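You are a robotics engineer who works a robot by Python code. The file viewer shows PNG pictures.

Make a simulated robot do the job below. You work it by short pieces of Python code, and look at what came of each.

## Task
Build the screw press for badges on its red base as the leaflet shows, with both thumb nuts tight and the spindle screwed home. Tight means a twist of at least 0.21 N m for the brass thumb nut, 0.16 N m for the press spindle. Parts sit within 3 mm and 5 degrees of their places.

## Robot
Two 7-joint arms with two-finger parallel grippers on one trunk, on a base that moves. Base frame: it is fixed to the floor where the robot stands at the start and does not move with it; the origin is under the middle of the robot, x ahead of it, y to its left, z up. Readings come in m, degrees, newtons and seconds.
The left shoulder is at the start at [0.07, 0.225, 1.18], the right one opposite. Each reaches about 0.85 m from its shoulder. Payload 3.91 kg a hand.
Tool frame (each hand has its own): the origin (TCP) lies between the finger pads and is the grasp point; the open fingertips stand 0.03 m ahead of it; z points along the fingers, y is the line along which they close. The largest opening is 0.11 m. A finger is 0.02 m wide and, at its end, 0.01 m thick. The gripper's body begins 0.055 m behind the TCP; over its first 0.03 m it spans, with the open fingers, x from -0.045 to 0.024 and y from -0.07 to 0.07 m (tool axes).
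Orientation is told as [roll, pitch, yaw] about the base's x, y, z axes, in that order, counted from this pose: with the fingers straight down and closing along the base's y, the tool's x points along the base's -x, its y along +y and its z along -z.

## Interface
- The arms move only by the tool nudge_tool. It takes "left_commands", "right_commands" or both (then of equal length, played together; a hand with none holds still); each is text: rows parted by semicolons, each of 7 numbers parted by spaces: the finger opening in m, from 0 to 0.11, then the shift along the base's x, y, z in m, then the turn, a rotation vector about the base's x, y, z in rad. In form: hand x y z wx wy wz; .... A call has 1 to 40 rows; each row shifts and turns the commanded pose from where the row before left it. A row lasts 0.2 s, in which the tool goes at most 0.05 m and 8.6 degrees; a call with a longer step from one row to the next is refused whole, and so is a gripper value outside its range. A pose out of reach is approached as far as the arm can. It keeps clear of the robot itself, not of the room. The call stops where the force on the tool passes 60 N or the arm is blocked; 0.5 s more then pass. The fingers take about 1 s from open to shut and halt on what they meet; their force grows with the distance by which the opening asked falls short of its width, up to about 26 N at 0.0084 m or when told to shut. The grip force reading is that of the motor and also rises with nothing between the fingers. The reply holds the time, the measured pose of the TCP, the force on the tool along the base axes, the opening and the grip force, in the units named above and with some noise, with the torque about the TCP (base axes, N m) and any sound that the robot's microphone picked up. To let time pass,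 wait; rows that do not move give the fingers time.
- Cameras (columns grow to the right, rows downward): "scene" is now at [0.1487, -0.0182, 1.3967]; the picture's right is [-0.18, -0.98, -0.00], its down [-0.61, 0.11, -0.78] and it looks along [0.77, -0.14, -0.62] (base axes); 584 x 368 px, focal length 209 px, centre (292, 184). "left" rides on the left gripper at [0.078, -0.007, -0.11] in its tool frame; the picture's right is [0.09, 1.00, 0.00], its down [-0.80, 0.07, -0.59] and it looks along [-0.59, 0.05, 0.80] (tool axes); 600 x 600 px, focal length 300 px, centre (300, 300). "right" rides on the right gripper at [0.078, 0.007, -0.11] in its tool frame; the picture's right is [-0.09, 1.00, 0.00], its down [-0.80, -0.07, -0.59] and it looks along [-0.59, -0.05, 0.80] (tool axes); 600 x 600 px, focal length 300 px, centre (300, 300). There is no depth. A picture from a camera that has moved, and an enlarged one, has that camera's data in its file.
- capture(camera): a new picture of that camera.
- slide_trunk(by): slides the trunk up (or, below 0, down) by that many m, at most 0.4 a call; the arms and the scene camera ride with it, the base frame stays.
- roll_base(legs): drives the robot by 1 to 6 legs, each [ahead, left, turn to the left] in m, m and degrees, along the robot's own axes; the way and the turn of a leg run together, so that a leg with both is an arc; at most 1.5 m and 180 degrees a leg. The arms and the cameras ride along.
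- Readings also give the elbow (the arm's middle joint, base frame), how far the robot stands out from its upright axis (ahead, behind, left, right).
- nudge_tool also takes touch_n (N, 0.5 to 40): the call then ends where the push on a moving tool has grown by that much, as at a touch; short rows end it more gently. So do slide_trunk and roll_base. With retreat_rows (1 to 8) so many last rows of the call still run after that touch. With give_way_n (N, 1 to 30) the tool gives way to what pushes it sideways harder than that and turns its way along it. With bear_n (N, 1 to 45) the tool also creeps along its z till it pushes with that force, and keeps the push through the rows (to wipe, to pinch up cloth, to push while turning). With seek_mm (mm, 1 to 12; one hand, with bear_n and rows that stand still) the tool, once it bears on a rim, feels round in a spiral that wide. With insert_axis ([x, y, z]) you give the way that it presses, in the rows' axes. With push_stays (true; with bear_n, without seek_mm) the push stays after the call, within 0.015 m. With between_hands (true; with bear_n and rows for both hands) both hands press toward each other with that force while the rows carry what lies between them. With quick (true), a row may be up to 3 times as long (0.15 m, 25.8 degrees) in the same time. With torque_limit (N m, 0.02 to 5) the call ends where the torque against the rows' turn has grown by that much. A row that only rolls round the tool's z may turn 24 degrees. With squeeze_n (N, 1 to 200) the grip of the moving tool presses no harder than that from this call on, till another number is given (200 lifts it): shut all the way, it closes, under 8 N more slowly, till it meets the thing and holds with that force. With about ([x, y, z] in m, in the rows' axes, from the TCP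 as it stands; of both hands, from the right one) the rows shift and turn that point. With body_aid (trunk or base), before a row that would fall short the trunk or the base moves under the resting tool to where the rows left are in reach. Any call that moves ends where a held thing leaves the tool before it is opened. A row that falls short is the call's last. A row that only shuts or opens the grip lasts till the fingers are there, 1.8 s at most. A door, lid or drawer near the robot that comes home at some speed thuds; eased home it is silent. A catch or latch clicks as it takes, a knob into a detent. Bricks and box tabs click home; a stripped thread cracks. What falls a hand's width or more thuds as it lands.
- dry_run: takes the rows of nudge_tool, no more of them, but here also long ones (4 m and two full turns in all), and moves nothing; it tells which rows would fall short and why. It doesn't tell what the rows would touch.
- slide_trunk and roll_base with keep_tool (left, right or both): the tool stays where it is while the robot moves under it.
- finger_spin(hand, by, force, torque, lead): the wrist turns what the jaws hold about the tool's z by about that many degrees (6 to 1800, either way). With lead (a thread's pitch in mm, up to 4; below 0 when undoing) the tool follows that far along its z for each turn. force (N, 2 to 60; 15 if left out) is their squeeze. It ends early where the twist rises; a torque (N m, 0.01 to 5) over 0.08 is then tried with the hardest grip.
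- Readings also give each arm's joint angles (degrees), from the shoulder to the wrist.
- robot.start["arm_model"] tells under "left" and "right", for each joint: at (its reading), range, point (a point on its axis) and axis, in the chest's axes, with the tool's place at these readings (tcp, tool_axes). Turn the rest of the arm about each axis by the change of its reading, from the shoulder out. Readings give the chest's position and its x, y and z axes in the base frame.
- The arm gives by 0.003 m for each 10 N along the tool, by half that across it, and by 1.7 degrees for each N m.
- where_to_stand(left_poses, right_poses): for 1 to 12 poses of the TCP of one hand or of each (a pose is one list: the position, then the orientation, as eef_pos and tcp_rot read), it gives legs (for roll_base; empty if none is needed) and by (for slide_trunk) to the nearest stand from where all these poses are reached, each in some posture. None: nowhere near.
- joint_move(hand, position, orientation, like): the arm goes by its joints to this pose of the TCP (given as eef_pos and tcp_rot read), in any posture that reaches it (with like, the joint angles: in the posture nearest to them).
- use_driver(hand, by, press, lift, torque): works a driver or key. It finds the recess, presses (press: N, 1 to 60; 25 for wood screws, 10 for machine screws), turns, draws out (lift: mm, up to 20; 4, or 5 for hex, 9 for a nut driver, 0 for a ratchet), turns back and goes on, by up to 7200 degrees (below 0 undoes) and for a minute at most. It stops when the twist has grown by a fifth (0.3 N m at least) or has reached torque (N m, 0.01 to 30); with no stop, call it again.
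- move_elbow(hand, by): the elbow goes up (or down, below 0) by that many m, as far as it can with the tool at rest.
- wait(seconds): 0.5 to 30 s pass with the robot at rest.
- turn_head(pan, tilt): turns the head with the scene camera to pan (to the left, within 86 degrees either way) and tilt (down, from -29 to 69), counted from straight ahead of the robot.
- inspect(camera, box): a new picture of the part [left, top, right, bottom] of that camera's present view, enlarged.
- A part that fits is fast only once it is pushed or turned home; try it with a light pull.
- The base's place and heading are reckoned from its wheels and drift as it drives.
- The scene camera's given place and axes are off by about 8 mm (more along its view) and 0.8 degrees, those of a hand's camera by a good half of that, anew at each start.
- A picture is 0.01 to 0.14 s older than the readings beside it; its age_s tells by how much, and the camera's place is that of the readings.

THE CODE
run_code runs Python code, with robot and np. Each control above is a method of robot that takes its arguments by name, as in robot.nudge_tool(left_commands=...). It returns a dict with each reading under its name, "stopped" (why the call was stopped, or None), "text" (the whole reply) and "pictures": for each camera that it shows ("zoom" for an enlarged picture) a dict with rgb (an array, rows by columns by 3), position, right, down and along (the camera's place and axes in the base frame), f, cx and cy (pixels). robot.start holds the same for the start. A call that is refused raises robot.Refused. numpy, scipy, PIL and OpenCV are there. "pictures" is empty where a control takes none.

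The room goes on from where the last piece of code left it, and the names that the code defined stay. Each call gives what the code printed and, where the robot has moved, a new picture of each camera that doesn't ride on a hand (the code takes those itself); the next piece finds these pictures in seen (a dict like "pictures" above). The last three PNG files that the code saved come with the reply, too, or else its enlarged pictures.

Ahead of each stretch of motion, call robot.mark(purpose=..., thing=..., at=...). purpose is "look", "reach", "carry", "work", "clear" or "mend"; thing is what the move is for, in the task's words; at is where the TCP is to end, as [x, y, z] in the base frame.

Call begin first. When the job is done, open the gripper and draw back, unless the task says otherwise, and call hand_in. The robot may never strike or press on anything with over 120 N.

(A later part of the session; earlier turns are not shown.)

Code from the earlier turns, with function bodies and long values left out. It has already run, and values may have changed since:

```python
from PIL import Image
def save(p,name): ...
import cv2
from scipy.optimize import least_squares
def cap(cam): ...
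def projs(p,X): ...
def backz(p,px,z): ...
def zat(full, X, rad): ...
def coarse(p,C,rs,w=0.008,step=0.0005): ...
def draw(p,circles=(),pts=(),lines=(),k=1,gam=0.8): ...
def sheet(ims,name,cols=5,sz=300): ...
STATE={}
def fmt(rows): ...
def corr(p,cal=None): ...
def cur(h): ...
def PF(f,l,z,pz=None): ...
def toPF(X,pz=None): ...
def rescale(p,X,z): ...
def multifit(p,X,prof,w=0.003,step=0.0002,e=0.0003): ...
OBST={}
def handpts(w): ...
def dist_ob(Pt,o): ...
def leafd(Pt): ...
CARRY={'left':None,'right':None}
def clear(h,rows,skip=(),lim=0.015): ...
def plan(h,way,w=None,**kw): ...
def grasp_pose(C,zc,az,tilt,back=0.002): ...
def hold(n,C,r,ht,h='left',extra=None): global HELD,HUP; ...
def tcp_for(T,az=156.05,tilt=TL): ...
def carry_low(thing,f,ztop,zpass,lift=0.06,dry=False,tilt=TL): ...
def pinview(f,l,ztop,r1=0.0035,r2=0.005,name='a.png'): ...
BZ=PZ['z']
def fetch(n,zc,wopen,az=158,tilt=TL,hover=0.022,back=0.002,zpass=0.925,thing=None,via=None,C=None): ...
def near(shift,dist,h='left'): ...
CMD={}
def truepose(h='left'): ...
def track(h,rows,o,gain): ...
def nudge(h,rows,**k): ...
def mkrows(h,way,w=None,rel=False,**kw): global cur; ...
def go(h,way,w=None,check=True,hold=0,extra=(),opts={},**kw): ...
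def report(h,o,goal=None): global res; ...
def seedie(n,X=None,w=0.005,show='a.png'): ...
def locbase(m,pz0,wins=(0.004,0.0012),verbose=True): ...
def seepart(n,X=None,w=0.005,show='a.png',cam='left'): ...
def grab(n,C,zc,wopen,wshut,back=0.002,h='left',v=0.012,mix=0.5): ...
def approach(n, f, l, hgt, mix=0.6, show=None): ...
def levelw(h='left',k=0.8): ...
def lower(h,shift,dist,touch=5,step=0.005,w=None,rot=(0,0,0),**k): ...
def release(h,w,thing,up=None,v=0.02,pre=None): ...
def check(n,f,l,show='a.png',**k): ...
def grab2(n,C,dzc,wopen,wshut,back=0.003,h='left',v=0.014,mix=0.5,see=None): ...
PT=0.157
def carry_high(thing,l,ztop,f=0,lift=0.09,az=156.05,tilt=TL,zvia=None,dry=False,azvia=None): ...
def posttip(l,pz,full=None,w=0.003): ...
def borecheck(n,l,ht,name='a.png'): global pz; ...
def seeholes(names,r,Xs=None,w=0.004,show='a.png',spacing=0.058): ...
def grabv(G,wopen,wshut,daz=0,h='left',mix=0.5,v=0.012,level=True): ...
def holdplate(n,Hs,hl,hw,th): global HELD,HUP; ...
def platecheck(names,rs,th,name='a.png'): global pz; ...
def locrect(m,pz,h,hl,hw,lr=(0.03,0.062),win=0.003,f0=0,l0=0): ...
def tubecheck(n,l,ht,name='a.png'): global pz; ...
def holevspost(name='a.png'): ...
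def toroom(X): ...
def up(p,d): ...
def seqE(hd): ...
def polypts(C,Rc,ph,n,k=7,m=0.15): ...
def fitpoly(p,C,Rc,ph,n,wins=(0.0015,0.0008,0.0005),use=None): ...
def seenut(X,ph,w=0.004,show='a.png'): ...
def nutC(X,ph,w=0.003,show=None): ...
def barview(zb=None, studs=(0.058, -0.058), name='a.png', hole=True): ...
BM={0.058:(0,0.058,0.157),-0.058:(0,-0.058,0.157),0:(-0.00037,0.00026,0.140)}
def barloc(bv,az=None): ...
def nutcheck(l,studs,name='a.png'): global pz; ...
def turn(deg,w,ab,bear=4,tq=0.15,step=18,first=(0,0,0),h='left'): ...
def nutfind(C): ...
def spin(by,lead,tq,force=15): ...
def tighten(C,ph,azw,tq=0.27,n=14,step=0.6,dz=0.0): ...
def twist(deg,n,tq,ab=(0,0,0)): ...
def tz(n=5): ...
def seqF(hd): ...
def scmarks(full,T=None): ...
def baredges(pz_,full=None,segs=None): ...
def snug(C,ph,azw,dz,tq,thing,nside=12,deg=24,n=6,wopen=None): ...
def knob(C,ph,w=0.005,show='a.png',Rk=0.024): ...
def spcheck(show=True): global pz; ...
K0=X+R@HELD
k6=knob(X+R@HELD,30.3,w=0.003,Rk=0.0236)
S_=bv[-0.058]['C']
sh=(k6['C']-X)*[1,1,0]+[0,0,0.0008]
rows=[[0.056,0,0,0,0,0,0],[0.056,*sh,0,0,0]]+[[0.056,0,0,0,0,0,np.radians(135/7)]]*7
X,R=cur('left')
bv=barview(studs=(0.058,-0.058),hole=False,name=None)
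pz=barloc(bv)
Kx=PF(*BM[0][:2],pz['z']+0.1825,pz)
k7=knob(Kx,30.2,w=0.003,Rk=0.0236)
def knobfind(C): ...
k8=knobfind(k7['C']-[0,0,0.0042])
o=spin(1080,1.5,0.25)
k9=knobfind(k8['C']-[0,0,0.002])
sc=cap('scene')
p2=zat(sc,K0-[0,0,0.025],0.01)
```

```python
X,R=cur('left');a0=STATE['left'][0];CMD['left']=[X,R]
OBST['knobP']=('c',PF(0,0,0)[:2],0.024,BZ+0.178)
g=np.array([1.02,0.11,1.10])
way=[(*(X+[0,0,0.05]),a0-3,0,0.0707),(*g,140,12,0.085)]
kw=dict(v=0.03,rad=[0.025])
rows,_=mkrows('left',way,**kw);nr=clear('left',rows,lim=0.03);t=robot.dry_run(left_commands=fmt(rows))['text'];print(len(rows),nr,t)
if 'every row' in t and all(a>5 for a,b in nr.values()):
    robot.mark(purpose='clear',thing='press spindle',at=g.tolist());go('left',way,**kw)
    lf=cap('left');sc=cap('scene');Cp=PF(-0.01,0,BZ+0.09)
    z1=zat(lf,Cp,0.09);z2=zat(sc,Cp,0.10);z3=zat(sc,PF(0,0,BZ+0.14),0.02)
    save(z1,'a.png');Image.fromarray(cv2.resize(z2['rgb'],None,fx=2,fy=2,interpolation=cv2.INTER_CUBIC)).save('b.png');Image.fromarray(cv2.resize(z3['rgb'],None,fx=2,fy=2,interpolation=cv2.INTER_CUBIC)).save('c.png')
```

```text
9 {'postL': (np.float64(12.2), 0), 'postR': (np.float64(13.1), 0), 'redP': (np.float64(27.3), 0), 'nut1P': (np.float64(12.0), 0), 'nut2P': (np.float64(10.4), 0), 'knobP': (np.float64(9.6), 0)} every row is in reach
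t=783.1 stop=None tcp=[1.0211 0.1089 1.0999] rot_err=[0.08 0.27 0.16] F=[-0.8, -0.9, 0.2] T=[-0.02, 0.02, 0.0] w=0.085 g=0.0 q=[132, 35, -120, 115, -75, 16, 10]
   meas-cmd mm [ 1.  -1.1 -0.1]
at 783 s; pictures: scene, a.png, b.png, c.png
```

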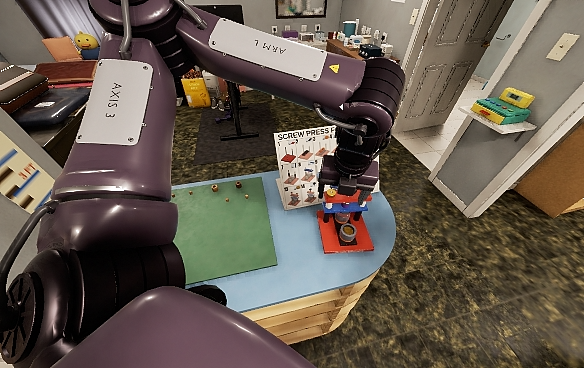

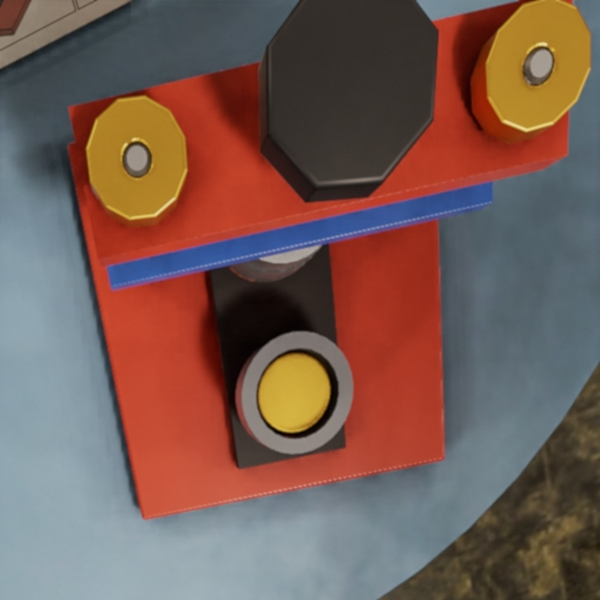

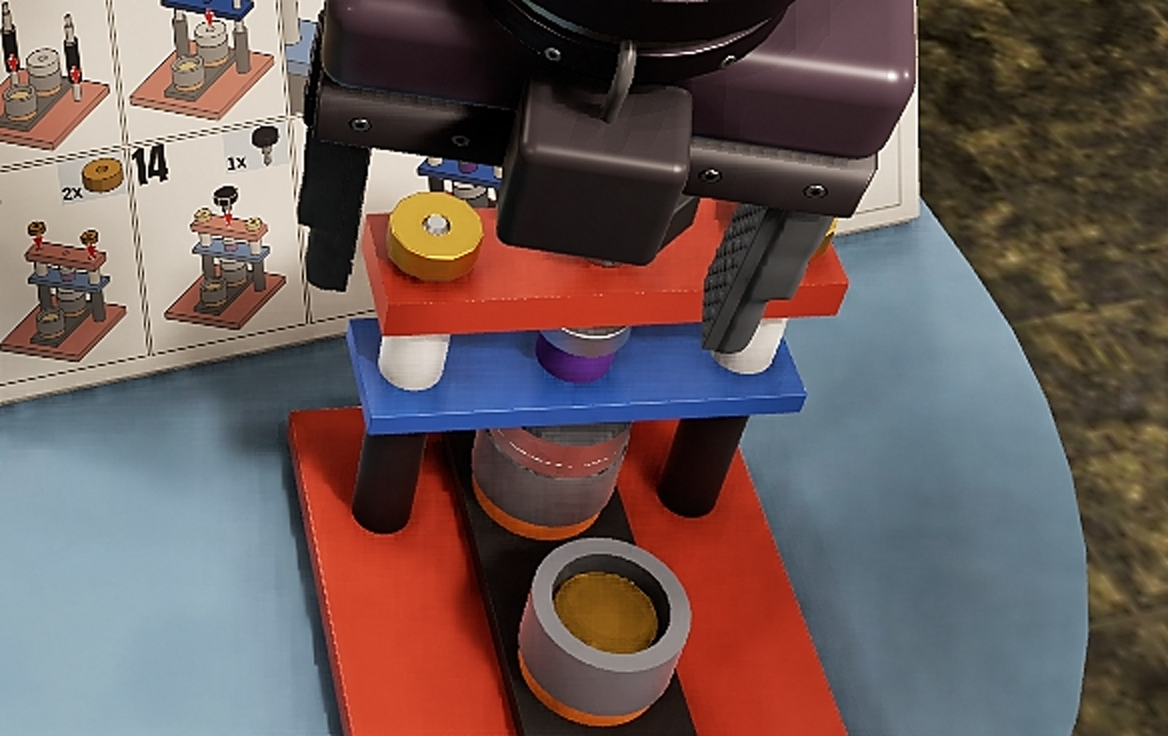

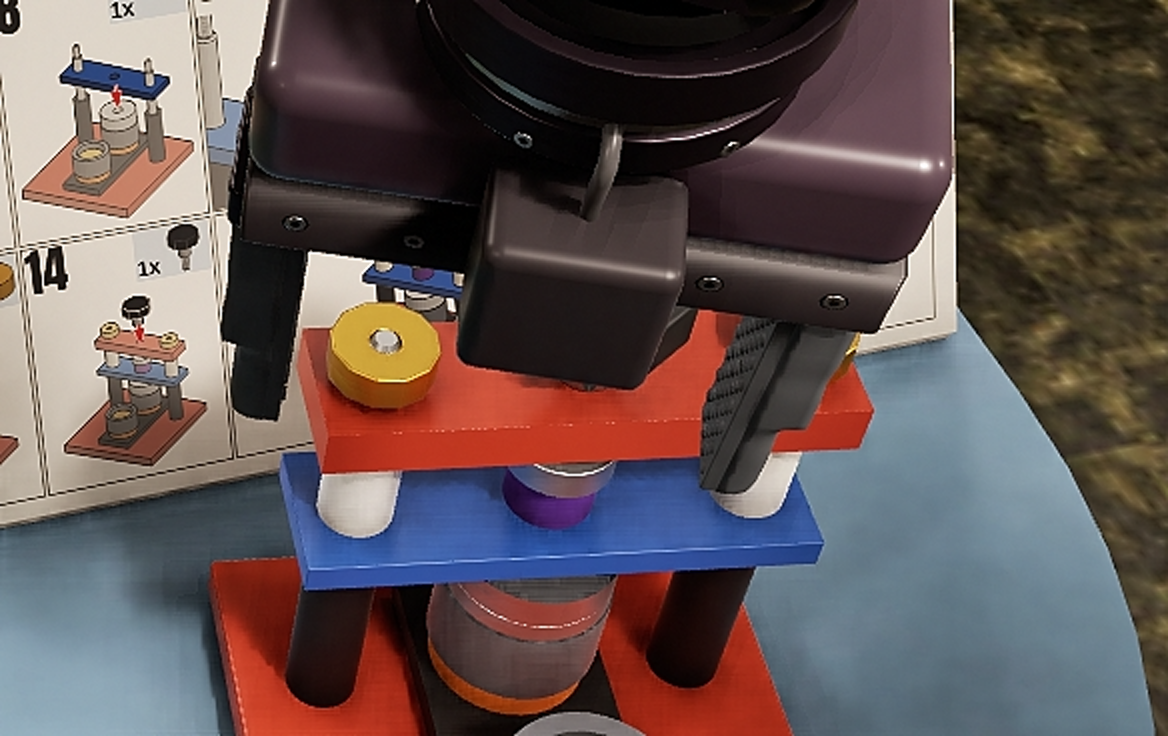

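```python
lf=cap('left');ims=[]
for nm,l,ph in (('left nut',0.058,15.7),('right nut',-0.058,23.5)):
    C=PF(0,l,BZ+0.155);p=zat(lf,C,0.022);o_=fitpoly(p,coarse(p,C,[0.0147,0.0045],0.004),0.0151,ph,12)
    T_=PF(0,l,BZ+PT);T2=multifit(p,T_,[(0.00295,0),(0.004,-0.0011)],0.004,0.0002,0.0002)
    print(nm,'ph',round(o_['ph'],1),'was',ph,'R',round(o_['R']*1000,2),'centre',np.round(toPF(o_['C'])*1000,1),'stud',np.round(toPF(T2)*1000,1));ims.append(p['rgb'])
C=PF(0,0.0008,BZ+0.177);p=zat(lf,C,0.034);o_=fitpoly(p,coarse(p,C,[0.023],0.004),0.0237,-8.1,8,wins=(0.002,0.001,0.0006));print('knob',np.round(toPF(o_['C'])*1000,1),round(o_['R']*1000,2),round(o_['ph'],1));ims.append(p['rgb'])
# collar against the bar, in the head camera's picture from just after the last spin
Hs_=PF(0,0,BZ+0.140)+np.array([-0.0008,0.0004,0]);im=draw(p2,[(Hs_,0.0088)],k=6,gam=0.7);im0=draw(p2,[],k=6,gam=0.7);c=(projs(corr(p2),Hs_)[0]*6).astype(int)
sheet(ims,'a.png',3,400);Image.fromarray(np.hstack([i[c[1]-250:c[1]+150,c[0]-250:c[0]+250] for i in (im,im0)])).save('b.png')
sc=cap('scene');save(zat(sc,np.array([0.66,-0.12,0.81]),0.16),'c.png')
```

```text
left nut ph 15.9 was 15.7 R 14.96 centre [ -0.8  58.7 971.8] stud [ -1.   58.7 973.8]
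right nut ph 23.4 was 23.5 R 14.96 centre [ -0.9 -56.8 971.8] stud [ -1.  -56.7 973.8]
knob [ -3.4   4.  993.8] 23.91 -8.3
at 783 s; pictures: a.png, b.png, c.png
```

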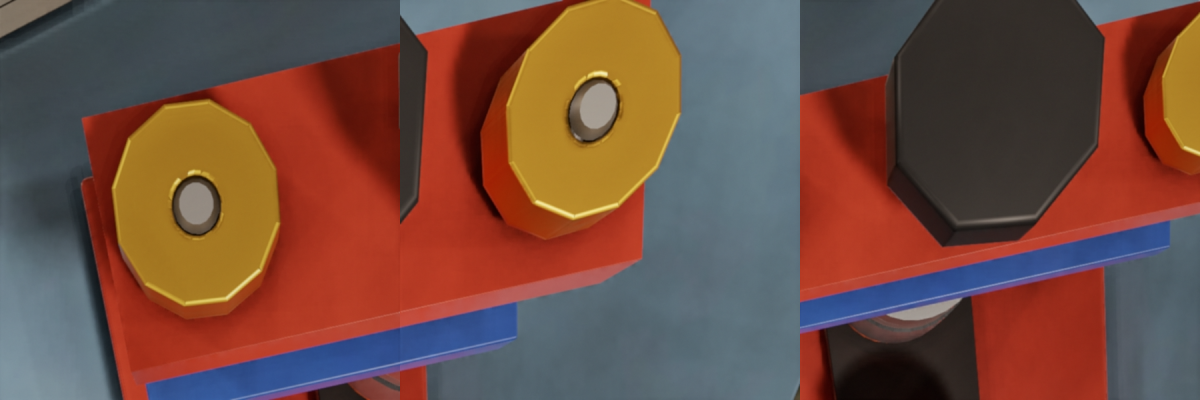

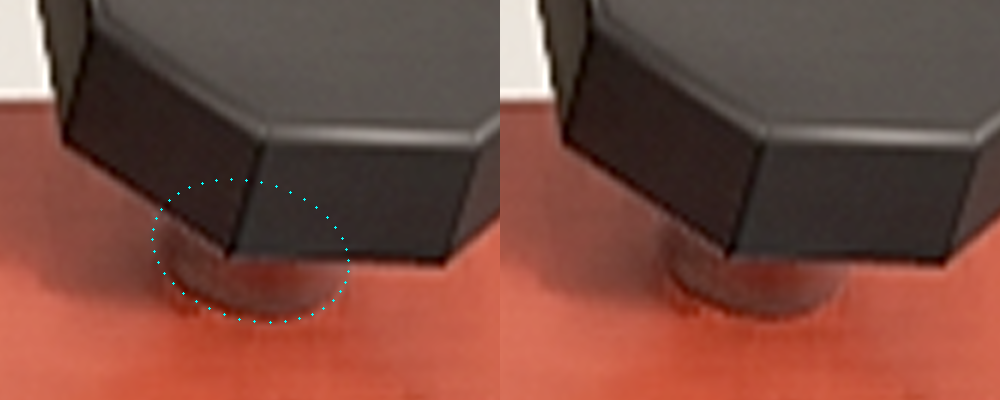

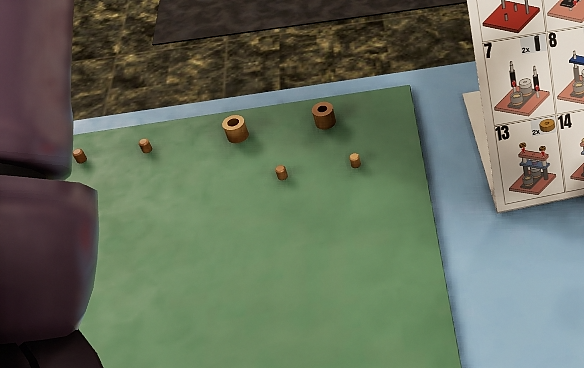

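```python
q=corr(p);px=np.array([(98,160),(155,217),(235,212),(298,143),(304,38)])*1.5
for z in (0.176,0.177,0.178):
    P=backz(q,px,BZ+z)
    f=lambda v:np.hypot(P[:,0]*1000-v[0],P[:,1]*1000-v[1])-v[2]
    s_=least_squares(f,[941,225,23.5]);print(z,np.round(toPF(np.r_[s_.x[:2]/1000,0])*1000,1)[:2],round(s_.x[2],2),np.round(s_.fun,2))
print('from the close view after the last spin',np.round(toPF(rescale(k9['p'],k9['C'],BZ+0.177))*1000,1))
C=PF(-0.0011,0.0018,BZ+0.177);Image.fromarray(draw(p,[],pts=polypts(C,0.0238,-8.2,8,2,0)[0][::2],gam=0.6)).save('a.png')
```

```text
0.176 [0.9 0.9] 23.46 [ 0.37 -0.44 -0.19  0.7  -0.43]
0.177 [0.6 1.1] 23.36 [ 0.36 -0.44 -0.19  0.7  -0.43]
0.178 [0.3 1.4] 23.26 [ 0.36 -0.44 -0.19  0.7  -0.43]
from the close view after the last spin [ -0.3   1.4 993.8]
at 783 s; pictures: a.png
```

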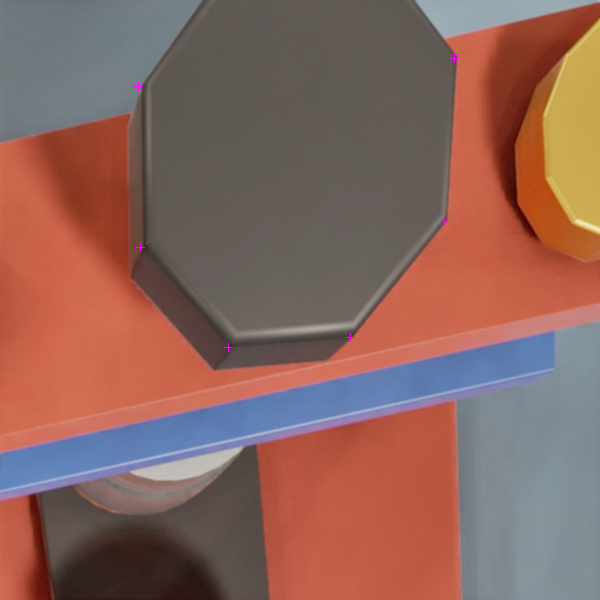

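Request:
hand_in()

```text
Handed in.
```

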